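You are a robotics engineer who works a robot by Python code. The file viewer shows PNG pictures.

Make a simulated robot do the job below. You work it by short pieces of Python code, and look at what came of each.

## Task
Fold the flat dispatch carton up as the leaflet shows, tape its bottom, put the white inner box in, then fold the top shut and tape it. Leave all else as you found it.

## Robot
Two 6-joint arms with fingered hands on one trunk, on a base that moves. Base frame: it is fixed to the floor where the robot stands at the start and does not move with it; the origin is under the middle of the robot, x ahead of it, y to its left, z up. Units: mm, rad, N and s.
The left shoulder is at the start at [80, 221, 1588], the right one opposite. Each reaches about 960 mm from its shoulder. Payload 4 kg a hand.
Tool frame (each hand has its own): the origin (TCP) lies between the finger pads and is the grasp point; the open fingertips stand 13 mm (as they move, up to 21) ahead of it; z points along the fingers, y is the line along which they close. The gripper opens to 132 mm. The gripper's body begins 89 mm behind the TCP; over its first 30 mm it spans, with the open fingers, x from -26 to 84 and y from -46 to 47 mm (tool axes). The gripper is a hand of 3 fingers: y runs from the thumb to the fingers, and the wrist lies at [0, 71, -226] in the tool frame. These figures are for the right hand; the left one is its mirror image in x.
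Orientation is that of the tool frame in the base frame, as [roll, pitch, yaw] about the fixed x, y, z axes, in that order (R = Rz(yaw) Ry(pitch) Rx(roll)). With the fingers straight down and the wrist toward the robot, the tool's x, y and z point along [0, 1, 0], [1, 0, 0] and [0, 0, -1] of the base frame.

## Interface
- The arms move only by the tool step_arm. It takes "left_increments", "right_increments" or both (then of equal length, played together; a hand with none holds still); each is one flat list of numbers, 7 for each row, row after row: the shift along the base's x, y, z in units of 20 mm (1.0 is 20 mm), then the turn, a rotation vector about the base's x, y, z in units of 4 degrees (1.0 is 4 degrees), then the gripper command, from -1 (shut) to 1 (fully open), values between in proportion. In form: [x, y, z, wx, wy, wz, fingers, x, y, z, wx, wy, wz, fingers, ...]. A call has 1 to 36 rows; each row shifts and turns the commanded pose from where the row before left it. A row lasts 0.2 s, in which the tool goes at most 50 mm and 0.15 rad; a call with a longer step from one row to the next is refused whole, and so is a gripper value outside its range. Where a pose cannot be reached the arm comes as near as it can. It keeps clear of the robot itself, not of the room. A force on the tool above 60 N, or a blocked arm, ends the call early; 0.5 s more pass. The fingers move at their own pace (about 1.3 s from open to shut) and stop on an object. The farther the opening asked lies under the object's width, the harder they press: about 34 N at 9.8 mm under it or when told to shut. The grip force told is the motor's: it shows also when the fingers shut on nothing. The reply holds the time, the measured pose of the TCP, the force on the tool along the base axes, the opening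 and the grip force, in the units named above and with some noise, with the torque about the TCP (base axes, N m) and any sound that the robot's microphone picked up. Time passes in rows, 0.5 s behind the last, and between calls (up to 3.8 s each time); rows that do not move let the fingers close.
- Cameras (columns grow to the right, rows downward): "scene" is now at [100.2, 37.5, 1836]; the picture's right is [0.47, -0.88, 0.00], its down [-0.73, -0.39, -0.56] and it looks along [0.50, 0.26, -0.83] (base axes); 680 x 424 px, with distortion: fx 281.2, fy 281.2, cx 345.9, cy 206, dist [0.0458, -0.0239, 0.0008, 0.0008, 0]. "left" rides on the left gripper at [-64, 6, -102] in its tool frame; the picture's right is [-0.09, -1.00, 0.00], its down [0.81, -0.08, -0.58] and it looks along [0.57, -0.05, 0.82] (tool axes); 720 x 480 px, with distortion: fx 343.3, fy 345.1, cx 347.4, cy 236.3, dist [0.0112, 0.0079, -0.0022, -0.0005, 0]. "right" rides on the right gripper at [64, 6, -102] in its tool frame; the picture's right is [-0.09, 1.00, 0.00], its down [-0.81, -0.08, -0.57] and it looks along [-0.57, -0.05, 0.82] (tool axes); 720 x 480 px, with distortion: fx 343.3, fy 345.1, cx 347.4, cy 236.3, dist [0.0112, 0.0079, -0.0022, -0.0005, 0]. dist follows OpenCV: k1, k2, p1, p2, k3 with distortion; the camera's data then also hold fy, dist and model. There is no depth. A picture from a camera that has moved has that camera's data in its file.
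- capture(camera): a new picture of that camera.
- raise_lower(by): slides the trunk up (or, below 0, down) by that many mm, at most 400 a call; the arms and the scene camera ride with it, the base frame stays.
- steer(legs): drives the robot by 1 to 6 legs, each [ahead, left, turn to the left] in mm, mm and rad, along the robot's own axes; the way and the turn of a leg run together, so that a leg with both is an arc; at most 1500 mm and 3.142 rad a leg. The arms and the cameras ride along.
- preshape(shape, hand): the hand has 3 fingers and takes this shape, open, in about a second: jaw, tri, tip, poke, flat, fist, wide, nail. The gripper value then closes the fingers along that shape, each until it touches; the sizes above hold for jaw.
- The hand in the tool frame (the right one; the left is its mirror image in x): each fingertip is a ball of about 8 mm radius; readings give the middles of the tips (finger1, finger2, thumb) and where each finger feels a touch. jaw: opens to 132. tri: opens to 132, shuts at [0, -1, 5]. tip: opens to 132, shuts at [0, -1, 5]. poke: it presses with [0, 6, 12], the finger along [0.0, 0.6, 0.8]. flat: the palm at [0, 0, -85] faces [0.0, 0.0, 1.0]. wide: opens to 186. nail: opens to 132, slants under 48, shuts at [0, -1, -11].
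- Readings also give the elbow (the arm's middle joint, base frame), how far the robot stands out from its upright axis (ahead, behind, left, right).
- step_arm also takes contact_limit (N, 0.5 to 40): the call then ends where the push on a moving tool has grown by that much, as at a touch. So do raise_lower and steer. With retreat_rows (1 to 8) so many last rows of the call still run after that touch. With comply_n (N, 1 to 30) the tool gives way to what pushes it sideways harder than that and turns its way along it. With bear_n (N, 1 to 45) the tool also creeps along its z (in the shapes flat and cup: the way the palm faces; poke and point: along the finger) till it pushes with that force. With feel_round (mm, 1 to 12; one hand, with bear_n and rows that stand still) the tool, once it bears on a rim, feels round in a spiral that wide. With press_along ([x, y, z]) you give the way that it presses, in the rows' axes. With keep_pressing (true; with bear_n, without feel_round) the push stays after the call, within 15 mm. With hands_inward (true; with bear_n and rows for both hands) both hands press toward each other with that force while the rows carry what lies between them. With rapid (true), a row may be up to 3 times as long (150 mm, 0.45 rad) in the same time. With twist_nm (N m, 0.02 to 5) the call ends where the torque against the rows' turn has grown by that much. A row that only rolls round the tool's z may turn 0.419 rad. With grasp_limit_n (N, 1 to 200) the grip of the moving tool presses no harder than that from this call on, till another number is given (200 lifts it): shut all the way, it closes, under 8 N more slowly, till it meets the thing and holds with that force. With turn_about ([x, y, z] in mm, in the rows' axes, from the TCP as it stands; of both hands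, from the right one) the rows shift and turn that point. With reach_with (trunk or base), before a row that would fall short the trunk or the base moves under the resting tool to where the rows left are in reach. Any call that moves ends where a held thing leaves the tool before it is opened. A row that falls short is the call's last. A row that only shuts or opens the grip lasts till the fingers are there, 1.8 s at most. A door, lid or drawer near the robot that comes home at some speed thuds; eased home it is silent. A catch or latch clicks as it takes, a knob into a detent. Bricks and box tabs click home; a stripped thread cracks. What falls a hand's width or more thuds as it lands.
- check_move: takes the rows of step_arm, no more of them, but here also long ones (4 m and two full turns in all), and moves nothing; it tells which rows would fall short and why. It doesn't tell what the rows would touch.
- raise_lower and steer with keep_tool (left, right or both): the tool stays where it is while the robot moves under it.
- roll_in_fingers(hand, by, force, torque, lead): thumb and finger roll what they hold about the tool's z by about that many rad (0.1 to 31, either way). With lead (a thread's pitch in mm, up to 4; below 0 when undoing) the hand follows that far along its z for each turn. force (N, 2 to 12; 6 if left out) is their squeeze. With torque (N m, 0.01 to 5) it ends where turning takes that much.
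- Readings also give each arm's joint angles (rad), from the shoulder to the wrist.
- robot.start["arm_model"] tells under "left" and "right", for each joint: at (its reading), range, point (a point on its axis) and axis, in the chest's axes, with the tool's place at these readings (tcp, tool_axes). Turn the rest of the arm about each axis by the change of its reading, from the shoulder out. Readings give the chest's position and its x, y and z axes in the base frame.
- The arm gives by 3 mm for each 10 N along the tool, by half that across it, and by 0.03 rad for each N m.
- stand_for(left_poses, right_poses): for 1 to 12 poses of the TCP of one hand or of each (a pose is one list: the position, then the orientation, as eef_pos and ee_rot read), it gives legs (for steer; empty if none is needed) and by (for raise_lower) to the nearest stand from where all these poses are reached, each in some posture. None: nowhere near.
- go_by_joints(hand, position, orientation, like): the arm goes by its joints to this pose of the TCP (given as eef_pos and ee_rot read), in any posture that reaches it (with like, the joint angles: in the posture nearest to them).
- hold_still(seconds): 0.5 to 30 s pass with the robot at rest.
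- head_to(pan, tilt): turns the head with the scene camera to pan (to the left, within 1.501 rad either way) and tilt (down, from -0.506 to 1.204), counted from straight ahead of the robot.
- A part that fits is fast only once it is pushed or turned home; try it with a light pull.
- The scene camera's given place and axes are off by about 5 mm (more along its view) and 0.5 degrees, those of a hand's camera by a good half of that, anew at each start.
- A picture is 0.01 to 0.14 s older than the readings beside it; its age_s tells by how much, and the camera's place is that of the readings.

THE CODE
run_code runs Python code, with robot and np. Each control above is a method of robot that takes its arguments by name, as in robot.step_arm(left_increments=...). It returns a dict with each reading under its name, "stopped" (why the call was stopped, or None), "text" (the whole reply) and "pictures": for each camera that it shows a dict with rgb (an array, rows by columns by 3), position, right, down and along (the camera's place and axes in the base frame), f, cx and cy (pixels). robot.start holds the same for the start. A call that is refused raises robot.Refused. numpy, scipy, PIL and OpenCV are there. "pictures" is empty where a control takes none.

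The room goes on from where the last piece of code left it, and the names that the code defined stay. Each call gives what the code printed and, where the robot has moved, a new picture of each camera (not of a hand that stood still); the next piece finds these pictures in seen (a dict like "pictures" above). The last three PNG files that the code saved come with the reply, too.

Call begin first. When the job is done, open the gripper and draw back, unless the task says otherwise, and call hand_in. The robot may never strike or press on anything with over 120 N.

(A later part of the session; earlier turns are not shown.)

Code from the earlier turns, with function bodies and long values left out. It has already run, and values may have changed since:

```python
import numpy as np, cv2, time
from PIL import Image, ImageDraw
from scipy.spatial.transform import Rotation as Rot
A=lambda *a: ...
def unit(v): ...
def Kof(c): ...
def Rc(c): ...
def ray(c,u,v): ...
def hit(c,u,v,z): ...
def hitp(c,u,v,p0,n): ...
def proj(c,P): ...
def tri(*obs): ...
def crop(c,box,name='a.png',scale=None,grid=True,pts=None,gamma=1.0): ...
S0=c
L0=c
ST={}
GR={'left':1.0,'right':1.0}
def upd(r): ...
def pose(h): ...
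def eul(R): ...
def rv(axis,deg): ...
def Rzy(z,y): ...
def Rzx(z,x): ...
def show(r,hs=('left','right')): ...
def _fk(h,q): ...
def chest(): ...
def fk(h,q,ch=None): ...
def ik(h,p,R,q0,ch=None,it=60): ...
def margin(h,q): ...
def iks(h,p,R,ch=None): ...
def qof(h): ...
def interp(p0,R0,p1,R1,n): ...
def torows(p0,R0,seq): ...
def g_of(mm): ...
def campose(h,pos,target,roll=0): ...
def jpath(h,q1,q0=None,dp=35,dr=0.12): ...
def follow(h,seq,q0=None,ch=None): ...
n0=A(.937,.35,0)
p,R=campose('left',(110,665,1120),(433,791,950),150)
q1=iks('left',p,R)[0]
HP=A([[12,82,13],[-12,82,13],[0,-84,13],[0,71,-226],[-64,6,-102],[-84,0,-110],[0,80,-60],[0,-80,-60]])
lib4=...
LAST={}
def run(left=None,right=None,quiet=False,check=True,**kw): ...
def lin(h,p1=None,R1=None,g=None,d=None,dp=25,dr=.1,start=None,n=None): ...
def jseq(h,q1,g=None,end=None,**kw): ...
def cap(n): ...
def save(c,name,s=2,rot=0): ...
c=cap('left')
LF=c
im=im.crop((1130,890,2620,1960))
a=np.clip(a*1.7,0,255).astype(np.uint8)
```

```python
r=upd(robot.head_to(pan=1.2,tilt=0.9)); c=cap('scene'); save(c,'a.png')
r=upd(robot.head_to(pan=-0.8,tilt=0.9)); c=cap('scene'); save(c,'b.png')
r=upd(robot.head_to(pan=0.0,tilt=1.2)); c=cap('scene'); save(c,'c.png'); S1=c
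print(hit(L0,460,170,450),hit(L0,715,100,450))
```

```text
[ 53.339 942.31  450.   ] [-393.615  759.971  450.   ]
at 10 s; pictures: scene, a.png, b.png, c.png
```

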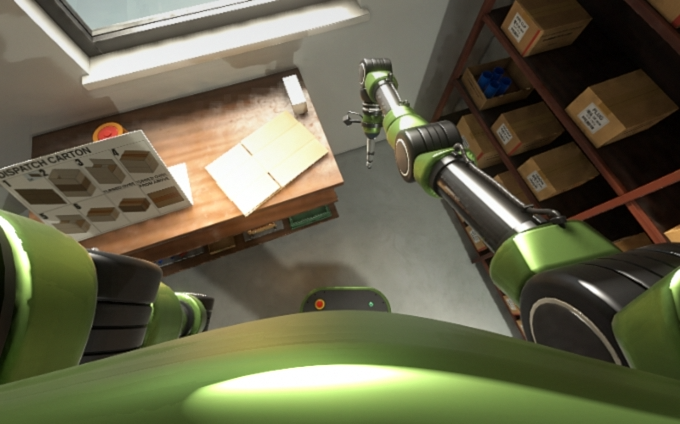

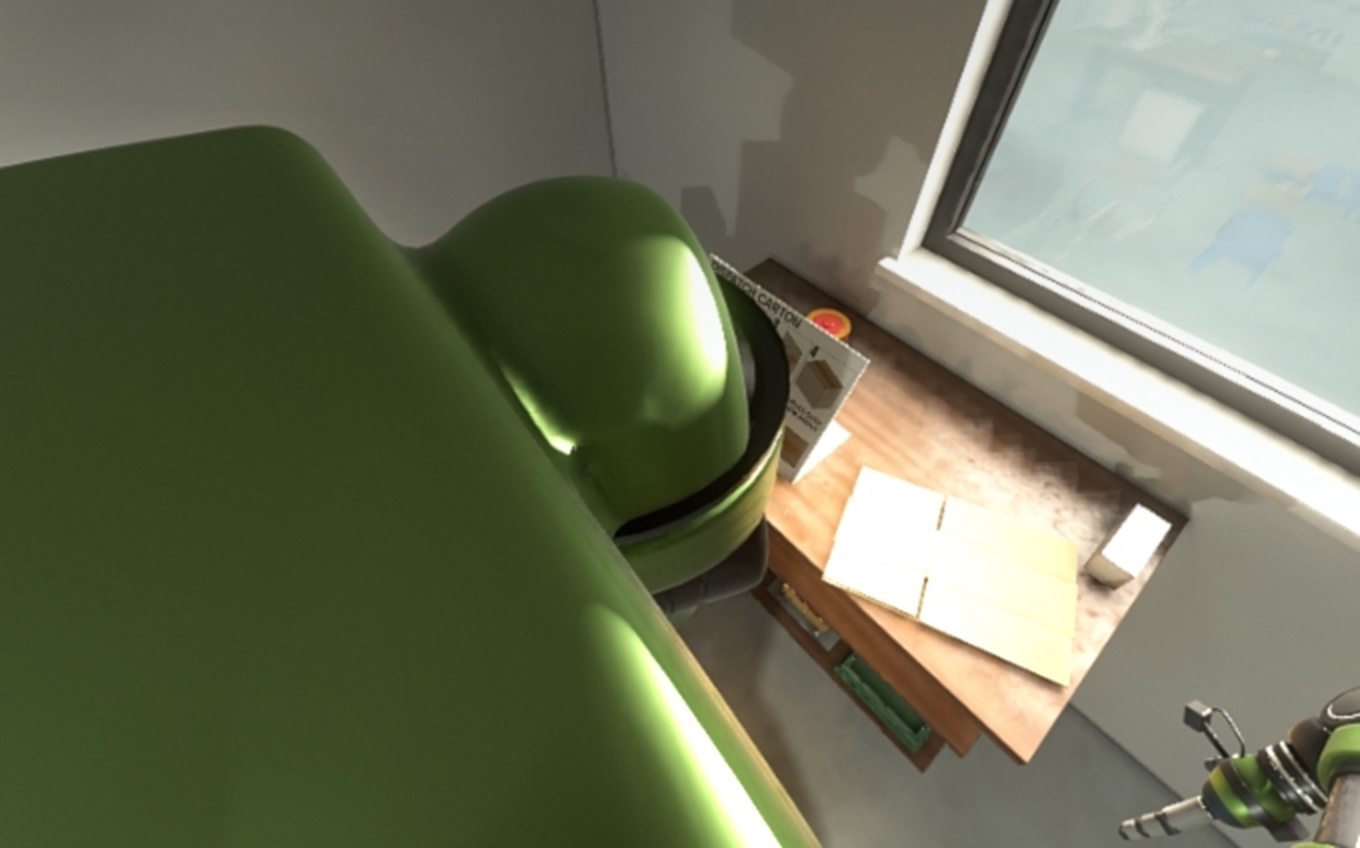

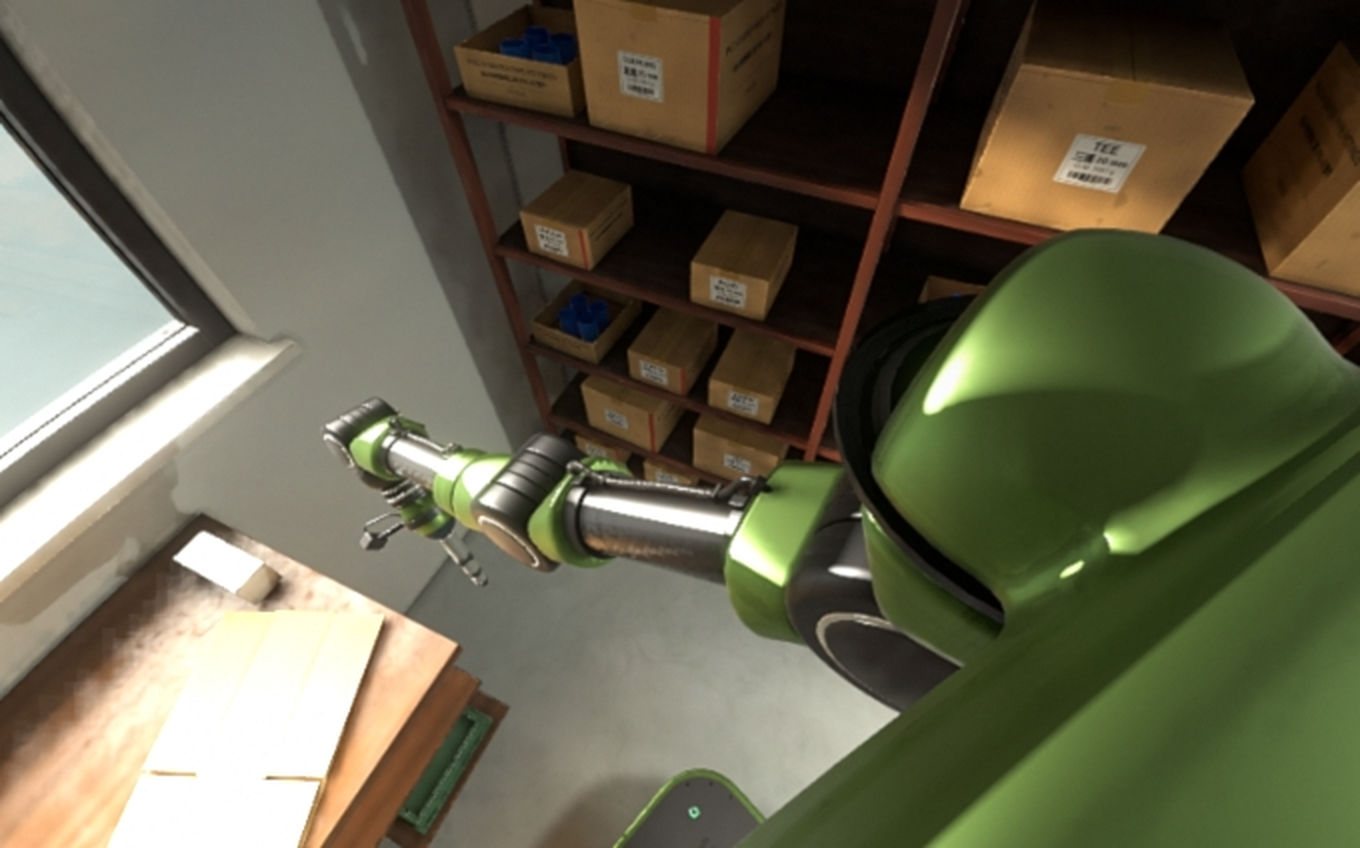

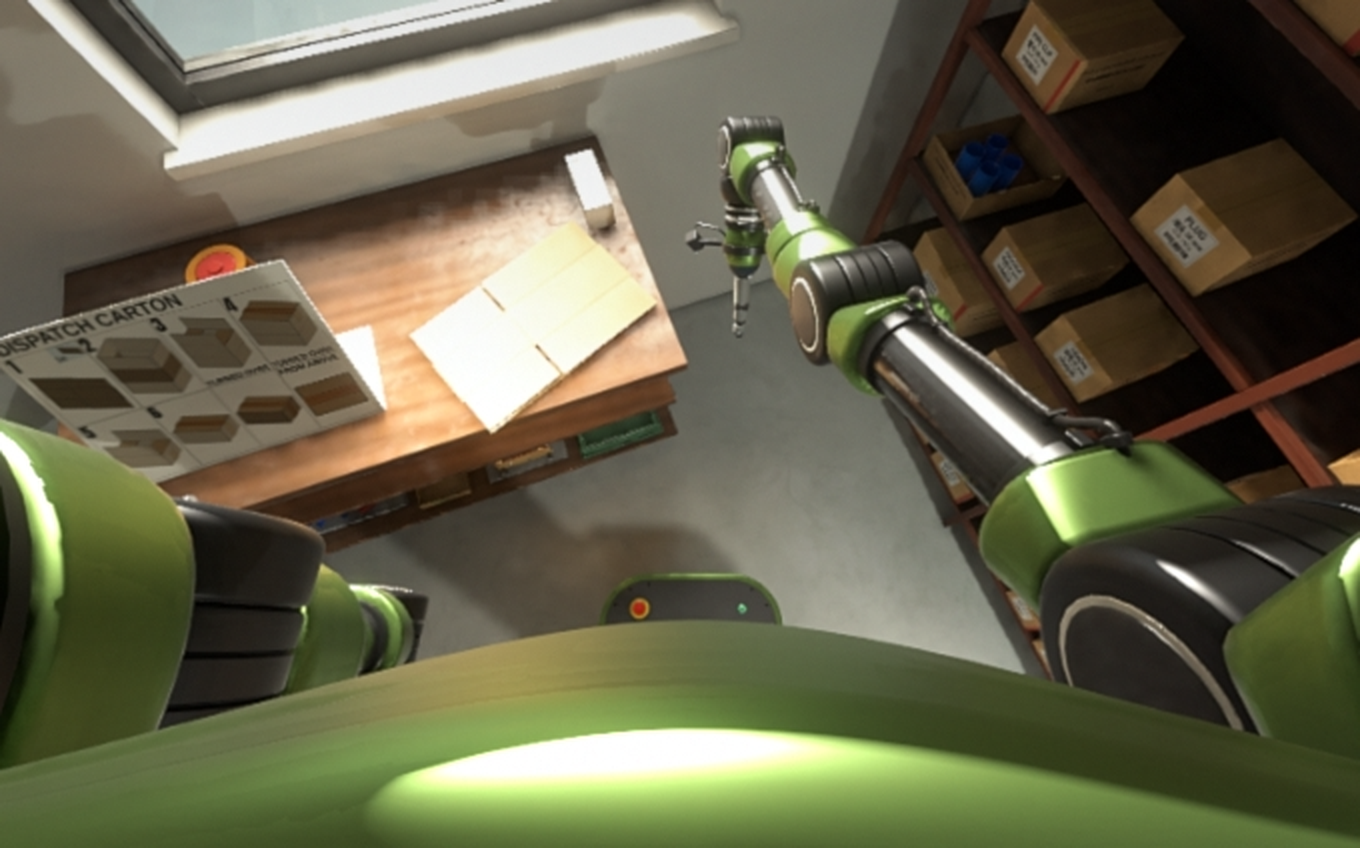

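```python
for z in (150,250,350): print(hit(S1,345,287,z).round(),hit(S1,301,310,z).round(),hit(S1,390,310,z).round())
print('shelf',hit(S1,338,217,150).round(),hit(S1,338,217,300).round(), hit(S1,338,200,500).round())
# leaflet corners by triangulation
print(tri((LF,228,49),(S0,273,225.5)), tri((LF,403,441),(S1,-3,170)))
for q in ([1.5,0.9,0,1.5,0.13,-1.35,-2.29],[0.7,0.9,0,1.5,0.13,-1.35,-2.29]):
    P=fk('left',A(q)); print(P[0].round(),P[1][:,2],P[2][3].round(),P[2][5].round())
for q in ([-0.5,0.6,0,1.5,0.1,-1.35,1.57],[-0.5,0.9,0,1.5,0.1,-1.35,1.57]):
    P=fk('right',A(q)); print(P[0].round(),P[1][:,2],P[2][3].round(),P[2][5].round())
for P in jpath('left',A([1.5,0.9,0,1.5,0.13,-1.35,-2.29])): print(P[0].round())
```

```text
[240.   6. 150.] [118. 249. 150.] [ 119. -244.  150.]
[231.   6. 250.] [116. 234. 250.] [ 117. -229.  250.]
[222.   5. 350.] [115. 220. 350.] [ 116. -214.  350.]
shelf [662.  51. 150.] [610.  46. 300.] [633.  42. 500.]
(array([470.466, 567.431, 843.386]), [1.0, 1.0]) (array([ 480.492, 1010.887, 1094.393]), [3.8, 3.8])
[ 227.  939. 1458.] [ 0.616  0.36  -0.701] [ 101.  537. 1384.] [ 119.  795. 1611.]
[ 698.  615. 1458.] [ 0.687 -0.191 -0.701] [ 321.  425. 1385.] [ 519.  591. 1611.]
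[ 735.   59. 1274.] [ 0.757 -0.23  -0.612] [ 292. -105. 1300.] [ 568.   46. 1440.]
[ 789.   88. 1498.] [ 0.894 -0.156 -0.421] [ 357.  -69. 1385.] [ 584.   55. 1611.]
[ 205.  696. 1064.]
[ 207.  721. 1085.]
[ 209.  745. 1108.]
[ 210.  769. 1132.]
[ 212.  791. 1157.]
[ 214.  811. 1183.]
[ 216.  831. 1210.]
[ 217.  850. 1239.]
[ 219.  867. 1268.]
[ 220.  882. 1298.]
[ 222.  897. 1328.]
[ 223.  910. 1360.]
[ 224.  921. 1392.]
[ 226.  931. 1425.]
[ 227.  939. 1458.]
at 10 s; pictures: none, as the robot has not moved
```

```python
r=run(left=jseq('left',A([1.45,0.8,0,1.5,0.13,-1.35,-2.29])),right=jseq('right',A([-0.7,0.6,0,1.5,0.1,-1.5,1.57])))
r=run(left=jseq('left',A([0.7,0.8,0,1.5,0.13,-1.5,-2.29])))
print(ST['stands out'])
for z in (830,845):
    a=hit(S0,411.5,266.5,z); b=hit(S0,242,246,z); a2=hit(S1,343.5,183,z); b2=hit(S1,82,242,z)
    print(a,b,a2,b2,np.arctan2(*(b-a)[[0,1]]*[-1,1]),np.arctan2(*(b2-a2)[[0,1]]*[-1,1]), hit(L0,413,345,z),hit(L0,335,0,z))
```

```text
t 13.8 stopped None
  left [263.0, 914.6, 1385.7] [3.121, -0.737, 0.423] F [0.4, 1.0, -0.1] T [-0.01, 0.03, 0.01] open 131.6 ff 0.1 q [1.45, 0.792, 0.0, 1.524, 0.131, -1.365, -2.29]
  right [644.7, 168.4, 1254.2] [2.547, -0.604, 0.692] F [-0.5, 0.0, 0.0] T [-0.03, 0.01, -0.02] open 131.9 ff 0.0 q [-0.702, 0.583, 0.0, 1.541, 0.098, -1.517, 1.574]
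  + left joints allow a turn about the tool's z of [0.524, -1.222]
  + right joints allow a turn about the tool's z of [1.222, -0.873]
t 17.6 stopped None
  left [665.0, 588.9, 1366.9] [2.961, -0.653, -0.238] F [0.0, 0.3, 0.1] T [0.04, -0.02, 0.0] open 131.6 ff 0.1 q [0.709, 0.794, 0.0, 1.522, 0.14, -1.513, -2.288]
  + left joints allow a turn about the tool's z of [0.698, -0.873]
[706.0, 290.0, 679.0, 319.0]
[574.772   9.698 830.   ] [344.554 627.155 830.   ] [569.577  11.251 830.   ] [336.262 933.202 830.   ] 0.3568846346699781 0.24786343061459615 [ 194.34  1064.223  830.   ] [340.816 655.078 830.   ]
[567.696  10.113 845.   ] [340.91  618.362 845.   ] [562.338  11.12  845.   ] [332.553 919.12  845.   ] 0.356884634669978 0.24786343061459615 [ 200.686 1045.101  845.   ] [340.425 654.776 845.   ]
at 18 s; pictures: scene, right, left
```

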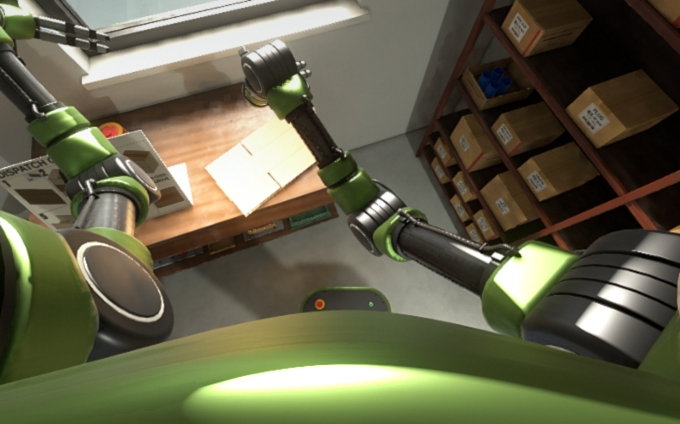

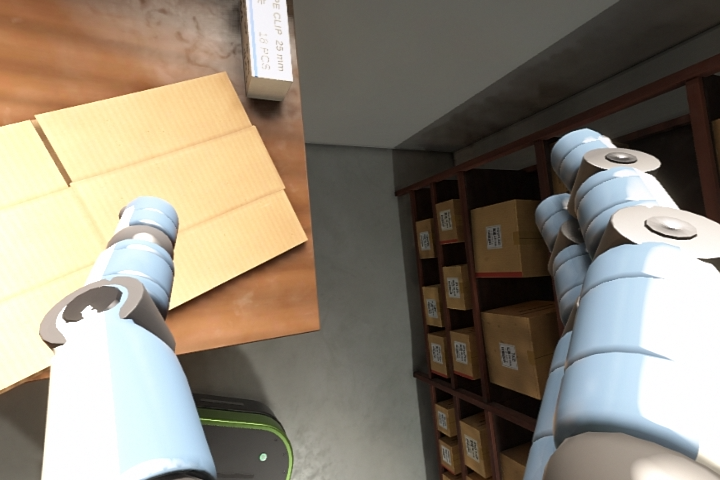

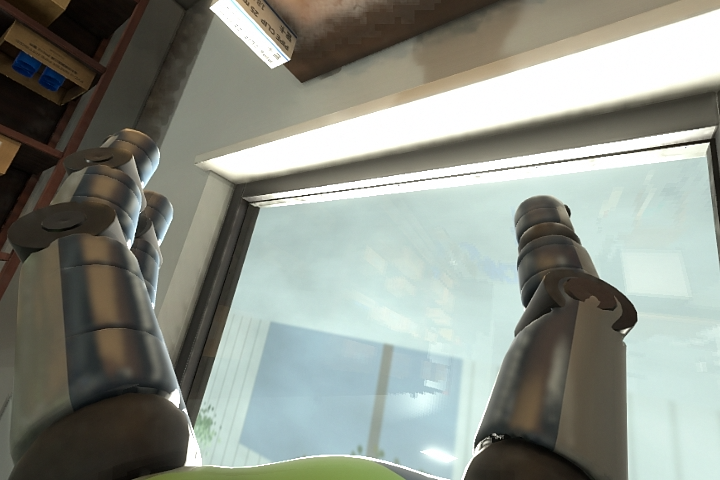

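```python
R1=seen['right']
print('table corner',tri((R1,319,330),(S0,411.5,266.5),(S1,343.5,183)))
print('carton c3',tri((R1,307,239),(S0,408.5,231),(S1,328,152)))
print('carton c2',tri((R1,225,72),(S0,385,180),(S1,287,111)))
crop(R1,(0,0,360,400),'a.png')
th=0.357; n0=A(np.cos(th),np.sin(th),0); e0=A(-np.sin(th),np.cos(th),0); O0=A(574,10,0)
tgt=O0-n0*340+e0*480
print(tgt)
r=upd(robot.steer(legs=[[float(tgt[0]+2),float(tgt[1]),th]])); show(r); print(r['robot x, y, heading'])
upd(robot.head_to(pan=0.0,tilt=1.05))
```

```text
table corner (array([574.767,   8.682, 827.736]), [4.5, 1.4, 4.5])
carton c3 (array([706.157,  71.164, 841.712]), [6.6, 1.9, 4.9])
carton c2 (array([926.481, 260.866, 816.485]), [6.8, 6.4, 2.3])
[ 87.694 340.918   0.   ]
t 20.7 stopped None
  left [439.2, 1130.7, 1365.3] [2.957, -0.654, 0.123] F [-0.6, 1.3, 0.7] T [0.03, 0.02, -0.03] open 131.6 ff 0.0 q [0.709, 0.796, 0.0, 1.52, 0.141, -1.513, -2.288]
  right [571.0, 727.7, 1253.6] [2.546, -0.601, 1.05] F [0.6, 0.3, 0.7] T [0.0, 0.01, 0.02] open 131.9 ff 0.0 q [-0.705, 0.583, 0.0, 1.543, 0.094, -1.518, 1.576]
[27.1, 343.2, 0.357]
at 22 s; pictures: scene, right, left, a.png
```

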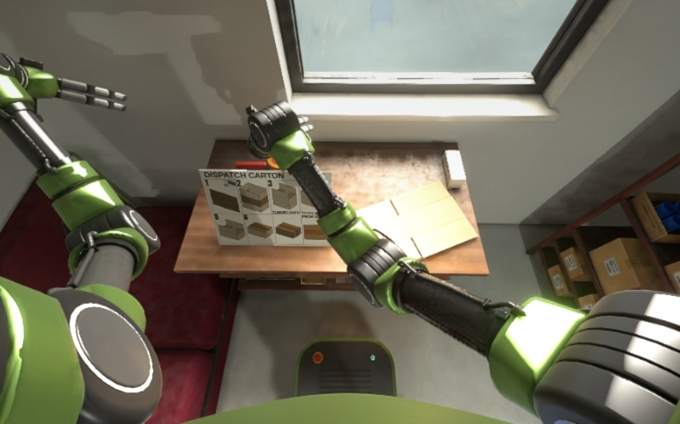

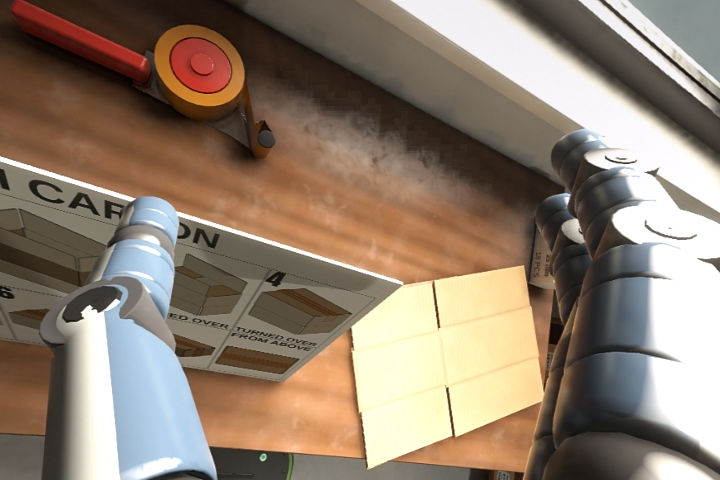

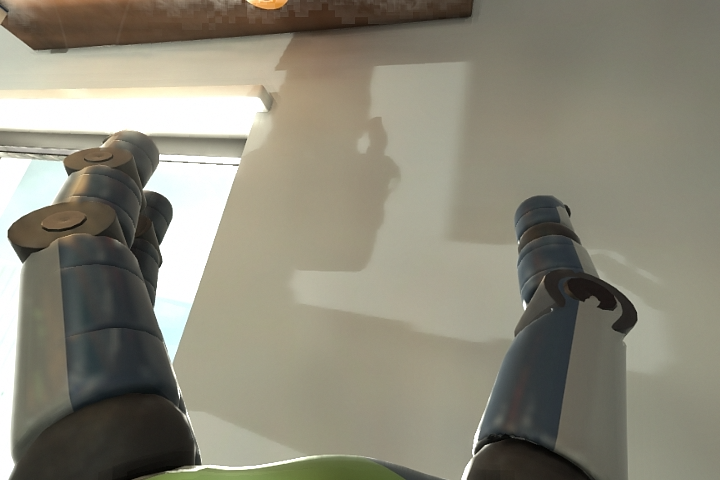

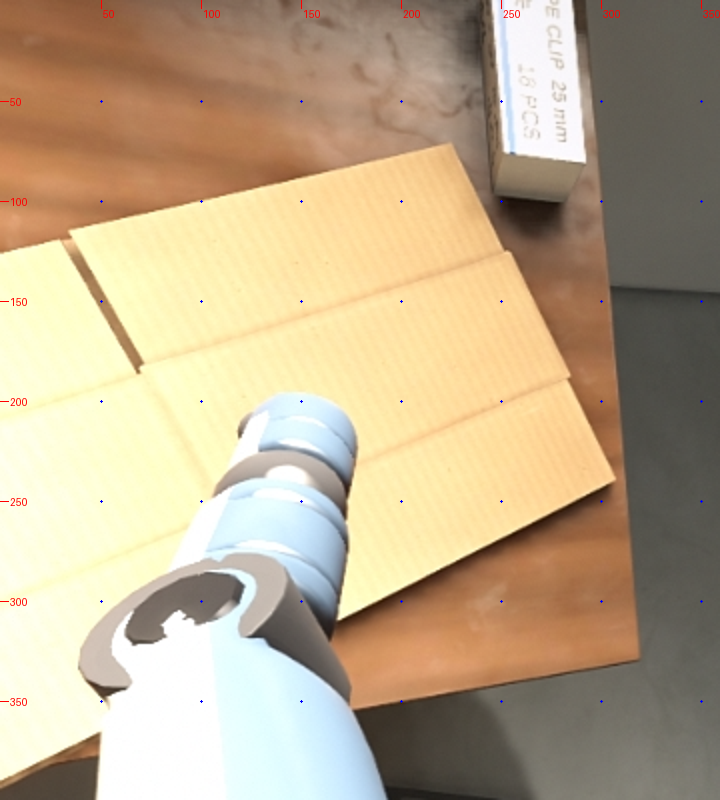

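```python
lib5 = r'''
TH=0.357; TO=A(574,10,0); TR=rv([0,0,1],np.degrees(TH))
def Tp(p): return TR.T@(A(p)-TO)
def Tv(v): return TR.T@A(v)
def Wp(p): return TR@A(p)+TO
def Wv(v): return TR@A(v)
def Tc(c):
    if c.get('T'): return c
    c=dict(c); c['position']=Tp(c['position']); c['T']=True
    for k in('right','down','along'): c[k]=Tv(c[k])
    return c
def upd(r):
    for k,v in r.items():
        if k!='pictures': ST[k]=v
    for k,v in r.get('pictures',{}).items(): LAST[k]=Tc(v)
    return r
def pose(h): return Tp(ST[h+'_eef_pos']), TR.T@Rot.from_euler('xyz',ST[h+'_ee_rot']).as_matrix()
def force(h): return Tv(ST[h+'_wrist_force'])
def chest(): return Tp(ST['chest position']), TR.T@A(ST['chest axes']).T
def torows(p0,R0,seq):
    rows=[]
    for p,R,g in seq:
        rows+=list(Wv(p-p0)/20)+list(Wv(Rot.from_matrix(R@R0.T).as_rotvec())/np.radians(4))+[float(g)]; p0,R0=p,R
    return [float(x) for x in rows]
def cap(n):
    r=robot.capture(camera=n); upd(r); return LAST[n]
def sn(n): return Tc(seen[n])
def L(v,n=1): return np.round(A(v),n).tolist()
def show(r,hs=('left','right')):
    print('t',r.get('time'),'stopped',r.get('stopped'))
    for h in hs:
        p,R=pose(h)
        print(' ',h,L(p),'z',L(R[:,2],2),'y',L(R[:,1],2),'F',L(force(h)),'T',L(Tv(ST[h+'_ft_torque']),2),'open',ST[h+'_opening'],'ff',ST[h+'_finger_force'],'q',L(qof(h),2))
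    known=('time','stopped','text','pictures','trunk travel left (down, up)','robot x, y, heading','stands out','chest position','chest axes','head pan, tilt')
    for k,v in r.items():
        if k in known or 'joints allow' in k: continue
        if any(k==h+'_'+s for h in('left','right') for s in ('eef_pos','ee_rot','wrist_force','ft_torque','opening','finger_force','shape','fingertips','joint angles','elbow')): continue
        print('  +',k,v)
def base():
    x,y,t=ST['robot x, y, heading']; return Tp([x,y,0])[:2], t-TH
def drive(x,y,t=0,**kw):
    b,t0=base(); d=rv([0,0,1],-np.degrees(t0))[:2,:2]@(A(x,y)-b); a=t-t0
    if abs(a)>1e-4:
        M=np.array([[np.sin(a),-(1-np.cos(a))],[1-np.cos(a),np.sin(a)]])/a; d=np.linalg.solve(M,d)
    r=upd(robot.steer(legs=[[float(d[0]),float(d[1]),float(a)]],**kw)); print('base',base(),r['stopped']); return r
def trunk(z,**kw):
    while abs(z-chest()[0][2])>3:
        r=upd(robot.raise_lower(by=float(np.clip(z-chest()[0][2],-400,400)),**kw))
        if r['stopped'] or abs(z-chest()[0][2])<15: break
    print('chest',chest()[0],ST['stopped'])
'''
open('lib5.py','w').write(lib5); exec(lib5)
S0,S1,L0,LF,R1=[Tc(x) for x in (S0,S1,L0,LF,R1)]
R2=sn('right'); S2=sn('scene'); show(ST); print(base(),chest())
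crop(R2,(0,0,300,180),'a.png')
for n,(u,v) in dict(hend=(12,8),hend2=(20,2),hub=(203,63),roller=(266,138),lfTR=(403,283),lfBR=(281,381)).items(): print(n,hit(R2,u,v,860))
print([hit(S2,u,v,828).round() for u,v in ((173,272),(489,275),(458,142),(215,140))])
```

```text
t 21.8 stopped None
  left [265.5, 1093.9, 1365.9] z [0.54, -0.32, -0.78] y [-0.34, -0.93, 0.14] F [0.2, 0.7, 0.4] T [-0.02, -0.02, 0.02] open 131.6 ff 0.0 q [0.71, 0.79, 0.0, 1.52, 0.14, -1.51, -2.29]
  right [247.5, 670.8, 1254.5] z [0.72, -0.13, -0.68] y [0.28, -0.84, 0.46] F [-0.1, -1.1, 0.8] T [-0.0, 0.02, 0.04] open 131.9 ff 0.1 q [-0.7, 0.58, 0.0, 1.54, 0.09, -1.52, 1.58]
  + arm_model {'left': {'at': [0.99938, 0.57631, 0.0, 1.07058, -0.63094, -1.98671, -1.1596], 'range': [[-1.8675, 1.8675], [-1.15192, 2.16421], [0.0, 0.0], [0.03491, 2.56563], [-2.86234, 2.86234], [-2.00713, 2.00713], [-3.00197, 3.00197]], 'point': [[75.1, 217.9, 104.4], [75.4, 218.1, 0.7], [108.8, 269.8, -93.4], [204.0, 417.2, -292.3], [264.6, 511.5, -321.5], [390.0, 706.5, -303.1], [345.3, 706.6, -356.9]], 'axis': [[-0.0029, -0.0017, 1.0], [0.8411, -0.5409, 0.0015], [0.0, 0.0, 0.0], [0.8411, -0.5409, 0.0015], [-0.5391, -0.8385, -0.079], [0.7051, -0.398, -0.5868], [0.6391, -0.0016, 0.7691]], 'slides': [False, False, False, False, False, False, False], 'tcp': [320.4, 707.0, -529.0], 'tool_axes': [[-0.0004, 1.0, 0.0024], [1.0, 0.0003, 0.0048], [0.0048, 0.0024, -1.0]]}, 'right': {'at': [-0.23073, 0.83584, 0.0, 0.50702, 0.16424, -2.02144, 0.24993], 'range': [[-1.8675, 1.8675], [-1.15192, 2.16421], [0.0, 0.0], [0.03491, 2.56563], [-2.86234, 2.86234], [-2.00713, 2.00713], [-3.00197, 3.00197]], 'point': [[75.1, -223.8, 103.6], [75.4, -223.6, 0.0], [156.8, -204.4, -75.2], [371.6, -153.8, -222.3], [467.2, -131.2, -283.7], [687.9, -79.3, -335.5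], [643.2, -79.2, -389.3]], 'axis': [[0.0029, 0.0017, -1.0], [0.2287, -0.9735, -0.001], [0.0, 0.0, 0.0], [0.2287, -0.9735, -0.001], [0.949, 0.2232, -0.2228], [0.1901, -0.9686, -0.1604], [-0.6398, 0.0017, -0.7686]], 'slides': [False, False, False, False, False, False, False], 'tcp': [618.1, -78.8, -561.4], 'tool_axes': [[-0.0001, 1.0, 0.0022], [1.0, 0.0001, 0.0039], [0.0039, 0.0022, -1.0]]}}
  + left hand out of reach, approached as far as the arm can row 1 (row 1: joint 5 at its end (1 is at the shoulder); short by 10.0 mm and 0.0 rad)
(array([-396.011,  503.22 ]), -0.0020000000000000018) (array([-391.299,  505.839, 1587.8  ]), array([[ 1.   , -0.002,  0.003],
       [ 0.002,  1.   ,  0.002],
       [-0.003, -0.002,  1.   ]]))
hend [463.941 983.95  860.   ]
hend2 [474.969 980.322 860.   ]
hub [504.736 787.039 860.   ]
roller [436.176 676.663 860.   ]
lfTR [285.057 393.309 860.   ]
lfBR [102.748 560.817 860.   ]
[array([   2., 1123.,  828.]), array([ -5.,  -4., 828.]), array([620., -15., 828.]), array([ 627., 1120.,  828.])]
at 22 s; pictures: a.png
```

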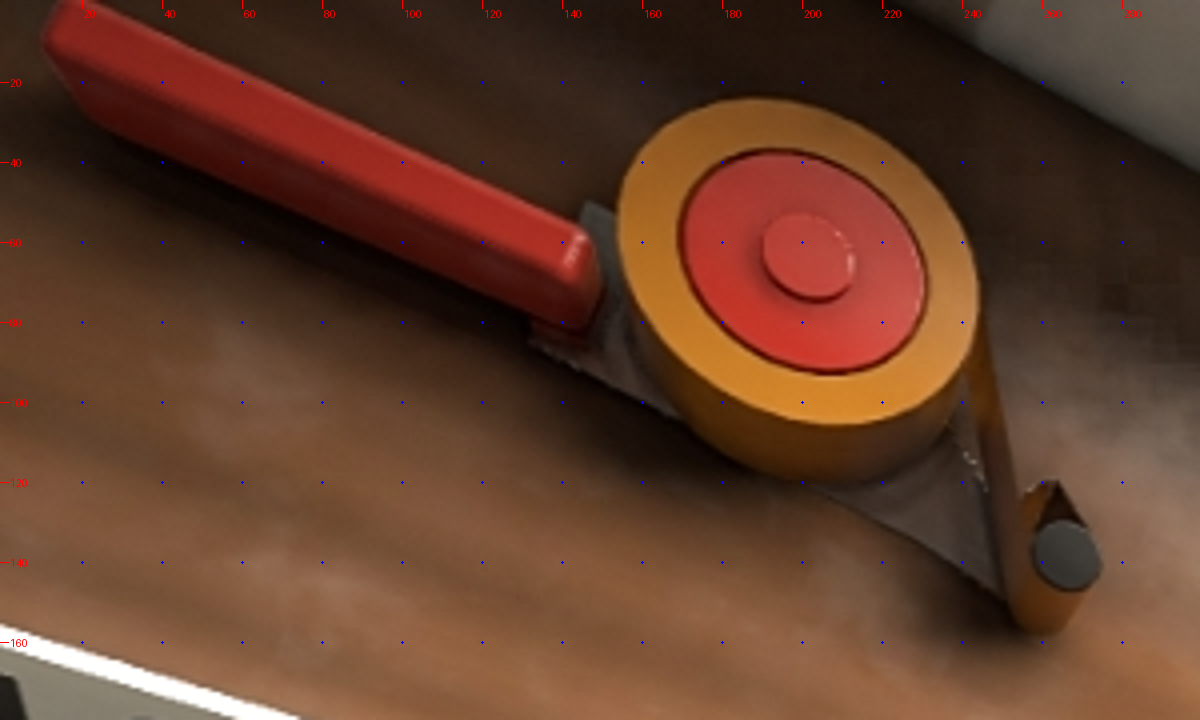

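```python
ST.pop('arm_model',None); [ST.pop(k) for k in list(ST) if 'out of reach' in k]
print('lfTR',tri((R2,403,283),(S0,270,154),(S1,142,131)),'lfBR',tri((R2,281,381),(S0,273,225.5),(LF,228,49)))
print('lfTL',tri((LF,403,441),(S2,198,169)),'lfBL',hit(S2,218,246,828), 'foot back',hit(S0,285,189,830))
print('sill R',tri((S2,557,115),(S0,498,126),(S1,369,15)),'sill L',tri((S2,292,114),(S0,248,103),(S1,82,78)))
print('sofa',hit(S2,215,400,450),hit(S2,233,290,450))
print('carton',[hit(R2,u,v,836).round() for u,v in((524,266),(543,402),(367,469),(352,325),(434,281),(438,327),(447,387),(453,437))])
crop(R2,(320,240,600,480),'a.png')
crop(S2,(160,100,520,300),'b.png')
```

```text
lfTR (array([ 247.394,  552.699, 1102.77 ]), [5.5, 2.0, 3.8]) lfBR (array([ 98.447, 557.437, 843.223]), [1.8, 1.6, 1.2])
lfTL (array([ 256.477,  975.734, 1097.927]), [4.1, 4.1]) lfBL [100.073 987.042 828.   ] foot back [296.983 562.397 830.   ]
sill R (array([ 571.395, -315.034, 1035.868]), [2.2, 9.1, 7.1]) sill L (array([ 474.929,  694.962, 1132.682]), [4.0, 5.7, 7.2])
sofa [-403.674 1027.383  450.   ] [  25.221 1045.382  450.   ]
carton [array([397.,  87., 836.]), array([131., -13., 836.]), array([-14., 378., 836.]), array([198., 459., 836.]), array([308., 312., 836.]), array([228., 286., 836.]), array([128., 243., 836.]), array([ 45., 213., 836.])]
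at 22 s; pictures: a.png, b.png
```

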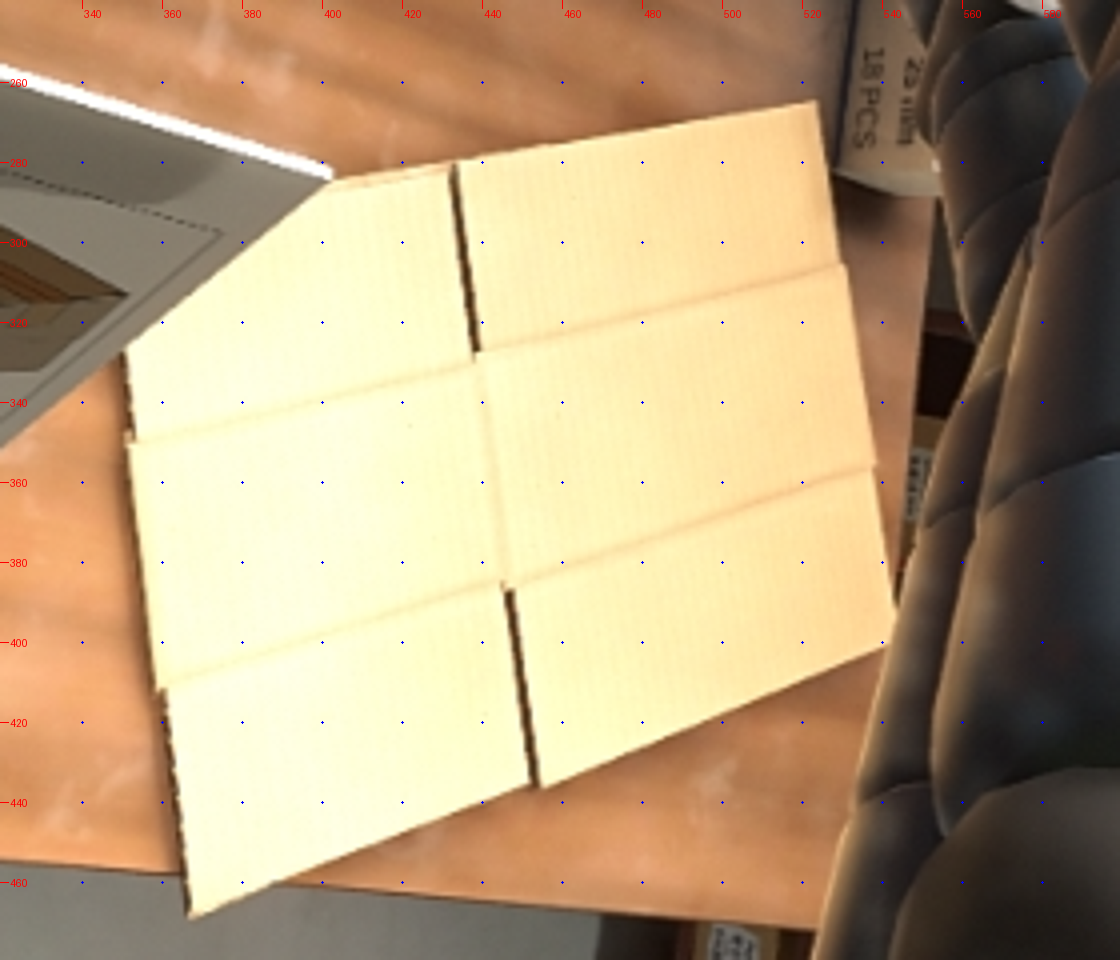

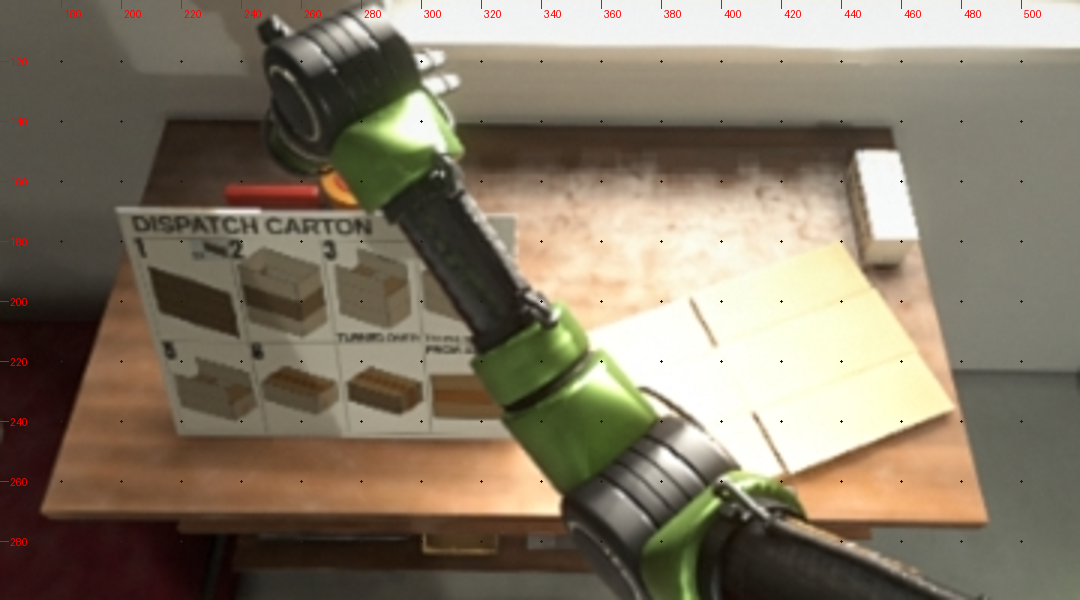

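```python
lib6 = r'''
ZT=830.
def boxd(P,c,hs,R=np.eye(3)):
    q=np.abs((P-A(c))@R)-A(hs); return np.linalg.norm(np.maximum(q,0),axis=1)+np.minimum(q.max(1),0)
OBS={'table':((310,560,ZT-20),(312,562,20),np.eye(3)),
     'wall':((735,400,1200),(100,2000,1200),np.eye(3)),
     'sill':((620,190,1015),(55,530,30),np.eye(3)),
     'leaflet':((180,768,965),(8,215,155),rv([0,1,0],29.5)),
     'lfoot':((200,768,835),(100,215,6),np.eye(3)),
     'white':((460,20,865),(80,30,38),np.eye(3))}
def handsph(h,op=132):
    s=1 if h=='right' else -1; o=op/2
    S=[]
    for x,sy,b in((12,1,30),(-12,1,30),(0,-1,30)):
        S+=[(x,sy*(o+8),5,9),(x,sy*(o*.75+b*.25+14),-25,12),(x,sy*(o*.4+b*.6+14),-55,14),(x,sy*b,-85,16)]
    S+=[(0,18,-112,32),(0,-18,-112,32),(0,10,-145,42),(0,35,-180,42),(s*66,6,-108,20),(s*66,6,-140,14),(s*55,15,-165,14)]
    return A(S)
def spheres(h,q,op=132,ch=None):
    p,R,pts=fk(h,q,ch); S=handsph(h,op); P=S[:,:3]@R.T+p; r=list(S[:,3]); P=list(P)
    sh,el,wr=pts[1],pts[3],pts[5]
    P.append(wr); r.append(52)
    for t in(.2,.4,.6,.8): P.append(el+(wr-el)*t); r.append(48)
    P.append(el); r.append(65)
    for t in(.3,.55,.8): P.append(sh+(el-sh)*t); r.append(58)
    return A(P),A(r)
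def clear(h,q,op=132,ch=None,skip=(),obs=None):
    P,r=spheres(h,q,op,ch); o=[]
    for k,b in (obs or OBS).items():
        if k in skip: continue
        d=boxd(P,*b)-r; o.append((round(float(d.min())),k,int(d.argmin())))
    return min(o)
def mutual(ql,qr,opl=132,opr=132,ch=None):
    P,r=spheres('left',ql,opl,ch);Q,s=spheres('right',qr,opr,ch)
    D=np.linalg.norm(P[:,None]-Q[None],axis=2)-r[:,None]-s[None]; i=np.unravel_index(D.argmin(),D.shape); return round(float(D.min())),int(i[0]),int(i[1])
def other(h): return 'left' if h=='right' else 'right'
def chk(h,seq,op=132,skip=(),q0=None,ch=None,qo=None):
    f=follow(h,seq,q0,ch); qo=qof(other(h)) if qo is None else qo
    mu=min((mutual(q,qo,op,ST['right_opening'],ch) if h=='left' else mutual(qo,q,ST['left_opening'],op,ch)) for q,_,_ in f)
    return dict(err=round(max(e for _,e,_ in f),1),mar=round(min(margin(h,q) for q,_,_ in f),2),clr=min(clear(h,q,op,ch,skip) for q,_,_ in f),mut=mu,q=L(f[-1][0],2))
def chestat(x,y,z,t=0): return A(x+4.5,y+2.6,z), rv([0,0,1],np.degrees(t))@A([[1,0,.003],[0,1,.002],[-.003,-.002,1]])
def bestcam(h,pos,tg,rolls=range(-180,180,20),ch=None,top=4):
    o=[]
    for roll in rolls:
        p,R=campose(h,pos,tg,roll)
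        q,ep,er=ik(h,p,R,qof(h),ch,120)
        if ep<1 and er<.01:
            o.append((round(float(np.abs(q-qof(h)).max()),2),roll,round(margin(h,q),2),clear(h,q,132,ch),q))
    o=[x for x in o if x[2]>.08 and x[3][0]>25]
    return sorted(o,key=lambda x:x[0])[:top]
def goq(h,q,g=None,minclr=20,op=132,skip=(),**kw):
    s=jseq(h,A(q),g); c=chk(h,s,op,skip); print(c)
    assert c['clr'][0]>=minclr and c['mut'][0]>=15 and c['err']<2.5
    return run(**{h:s},**kw)
def lookat(h,pos,tg,**kw):
    o=bestcam(h,pos,tg,**kw); print([x[:4] for x in o])
    for x in o:
        s=jseq(h,x[4]); c=chk(h,s)
        if c['clr'][0]>=20 and c['mut'][0]>=20 and c['err']<2.5:
            run(**{h:s}); upd(robot.hold_still(seconds=.5)); return cap(h)
    raise Exception('no path')
'''
open('lib6.py','w').write(lib6); exec(lib6)
r=drive(-320,560)
for pos in((460,760,1130),(460,720,1080)):
    for x in bestcam('right',pos,(460,760,850)): print(x)
```

```text
base (array([-320.97 ,  559.334]), 0.0050000000000000044) None
at 24 s; pictures: scene, right, left
```

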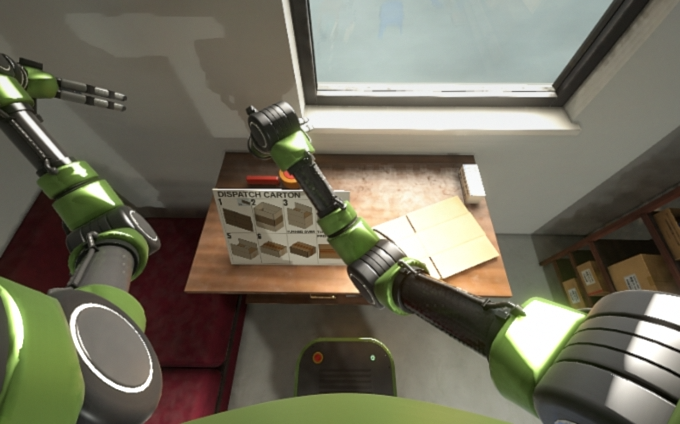

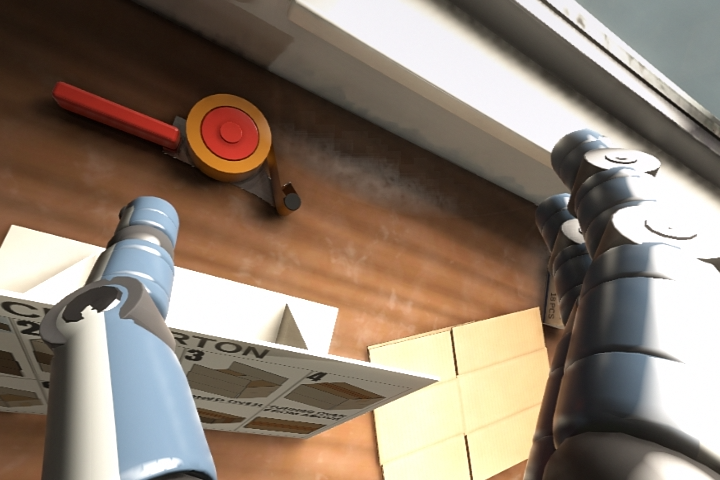

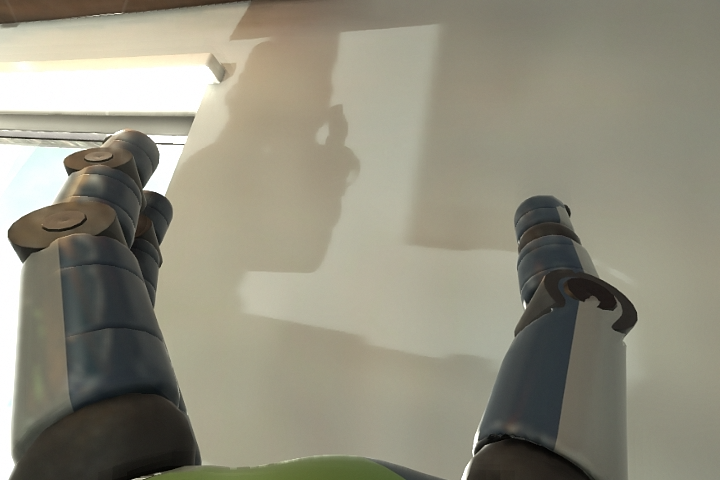

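```python
R3=sn('right')
ch=chestat(-320,560,1400)
print('left now at lower trunk',clear('left',qof('left'),ch=ch))
qr=A([0.2,0.6,0,1.6,0.1,-1.6,1.57]); print(fk('right',qr,ch)[0],clear('right',qr,ch=ch), chk('right',jseq('right',qr)))
for h in('left',):
  for pos in((460,760,1130),(460,720,1050),(400,600,1000)):
    print(pos)
    for x in bestcam(h,pos,(460,740,850),ch=ch): print(x)
```

```text
left now at lower trunk (126, 'leaflet', 4)
[ 402.856  138.64  1096.268] (117, 'sill', 8) {'err': np.float64(0.0), 'mar': 0.41, 'clr': (128, 'leaflet', 8), 'mut': (259, 27, 23), 'q': [0.2, 0.6, 0.0, 1.6, 0.1, -1.6, 1.57]}
(460, 760, 1130)
(1.08, 160, 0.29, (37, 'sill', 10), array([-0.218,  1.083,  0.   ,  0.449, -0.74 , -1.196, -2.712]))
(2.51, -40, 0.18, (58, 'sill', 4), array([ 0.172,  1.171,  0.   ,  0.211,  0.814, -1.816,  0.222]))
(3.04, -60, 0.23, (31, 'leaflet', 22), array([ 0.162,  0.818,  0.   ,  0.913,  0.936, -1.776,  0.751]))
(460, 720, 1050)
(400, 600, 1000)
at 24 s; pictures: none, as the robot has not moved
```

```python
goq('right',qr); trunk(1400)
G1=lookat('left',(460,760,1130),(460,740,850))
save(G1,'a.png')
```

```text
{'err': np.float64(0.0), 'mar': 0.41, 'clr': (128, 'leaflet', 8), 'mut': (259, 27, 23), 'q': [0.2, 0.6, 0.0, 1.6, 0.1, -1.6, 1.57]}
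t 28.1 stopped None
  right [399.3, 144.6, 1283.5] z [0.35, -0.64, -0.68] y [-0.47, -0.75, 0.46] F [0.2, 0.0, 0.0] T [-0.0, -0.04, -0.02] open 131.9 ff 0.1 q [0.2, 0.59, 0.0, 1.63, 0.11, -1.62, 1.57]
chest [-318.714  561.374 1401.   ] None
[(1.2, 160, 0.28, (37, 'sill', 10)), (3.03, -60, 0.24, (33, 'leaflet', 22))]
t 35.4 stopped None
  left [458.6, 755.7, 1008.7] z [-0.2, 0.48, -0.86] y [-0.96, -0.26, 0.07] F [0.3, -0.0, -0.3] T [0.0, 0.03, -0.01] open 131.6 ff 0.0 q [-0.22, 1.1, 0.0, 0.43, -0.74, -1.19, -2.7]
at 36 s; pictures: scene, right, left, a.png
```

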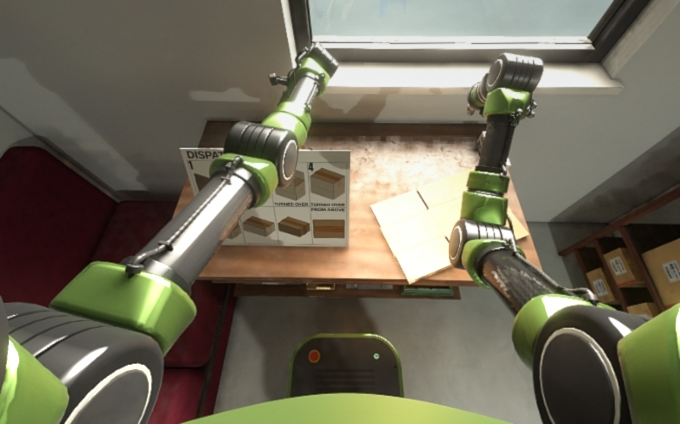

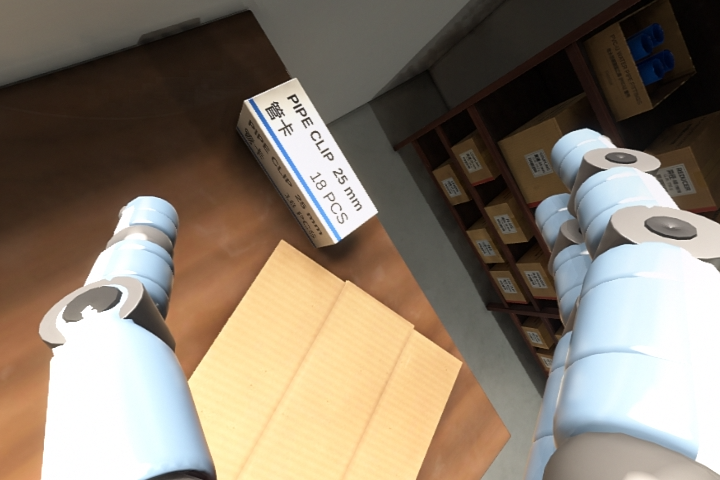

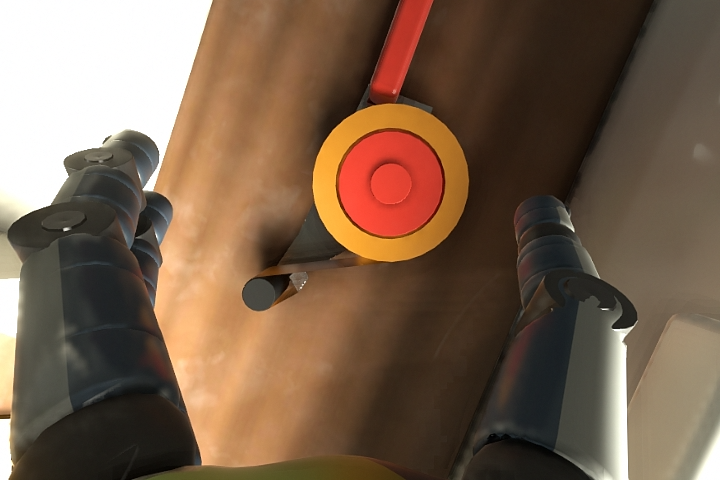

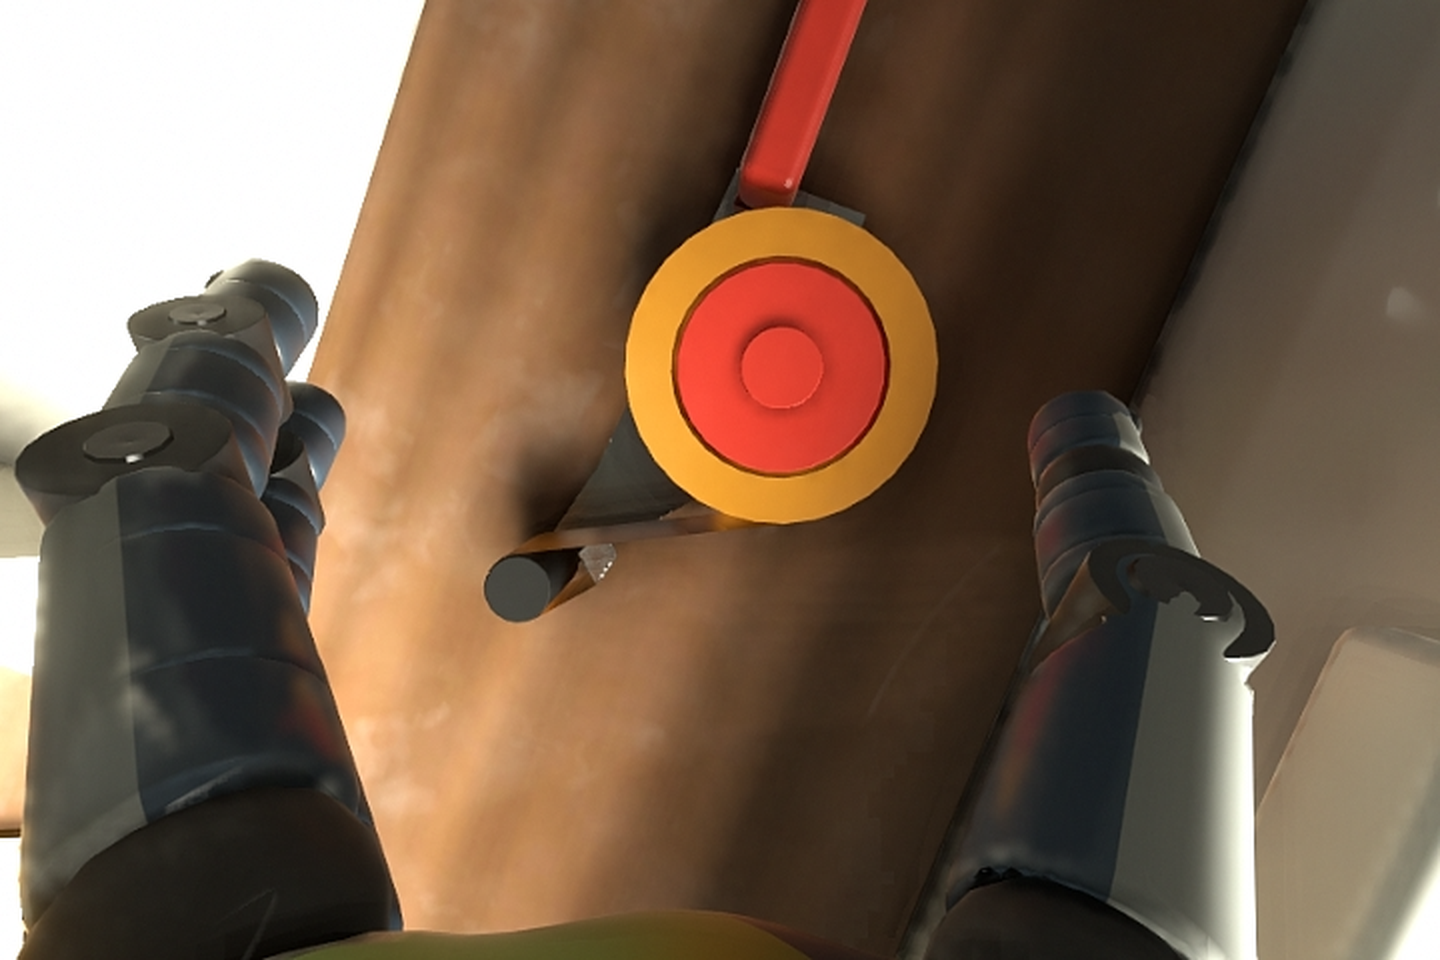

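```python
R4=sn('right'); S3=sn('scene')
crop(G1,(220,220,380,330),'a.png',gamma=.7)
p,R=pose('left')
s=lin('left',d=(-25,-65,-25)); print(chk('left',s))
if chk('left',s)['clr'][0]>15 and chk('left',s)['err']<1:
    run(left=s); upd(robot.hold_still(seconds=.5)); G2=cap('left'); crop(G2,(200,60,520,300),'b.png',gamma=.7)
```

```text
{'err': np.float64(0.1), 'mar': 0.2, 'clr': (34, 'sill', 10), 'mut': (252, 19, 14), 'q': [-0.32, 1.15, 0.0, 0.24, -0.8, -1.16, -2.52]}
t 37.1 stopped None
  left [434.7, 692.5, 985.6] z [-0.2, 0.48, -0.85] y [-0.96, -0.26, 0.07] F [-0.6, 0.0, 0.5] T [-0.0, 0.02, 0.06] open 131.6 ff 0.1 q [-0.32, 1.07, 0.0, 0.42, -0.77, -1.23, -2.6]
at 38 s; pictures: scene, left, a.png, b.png
```

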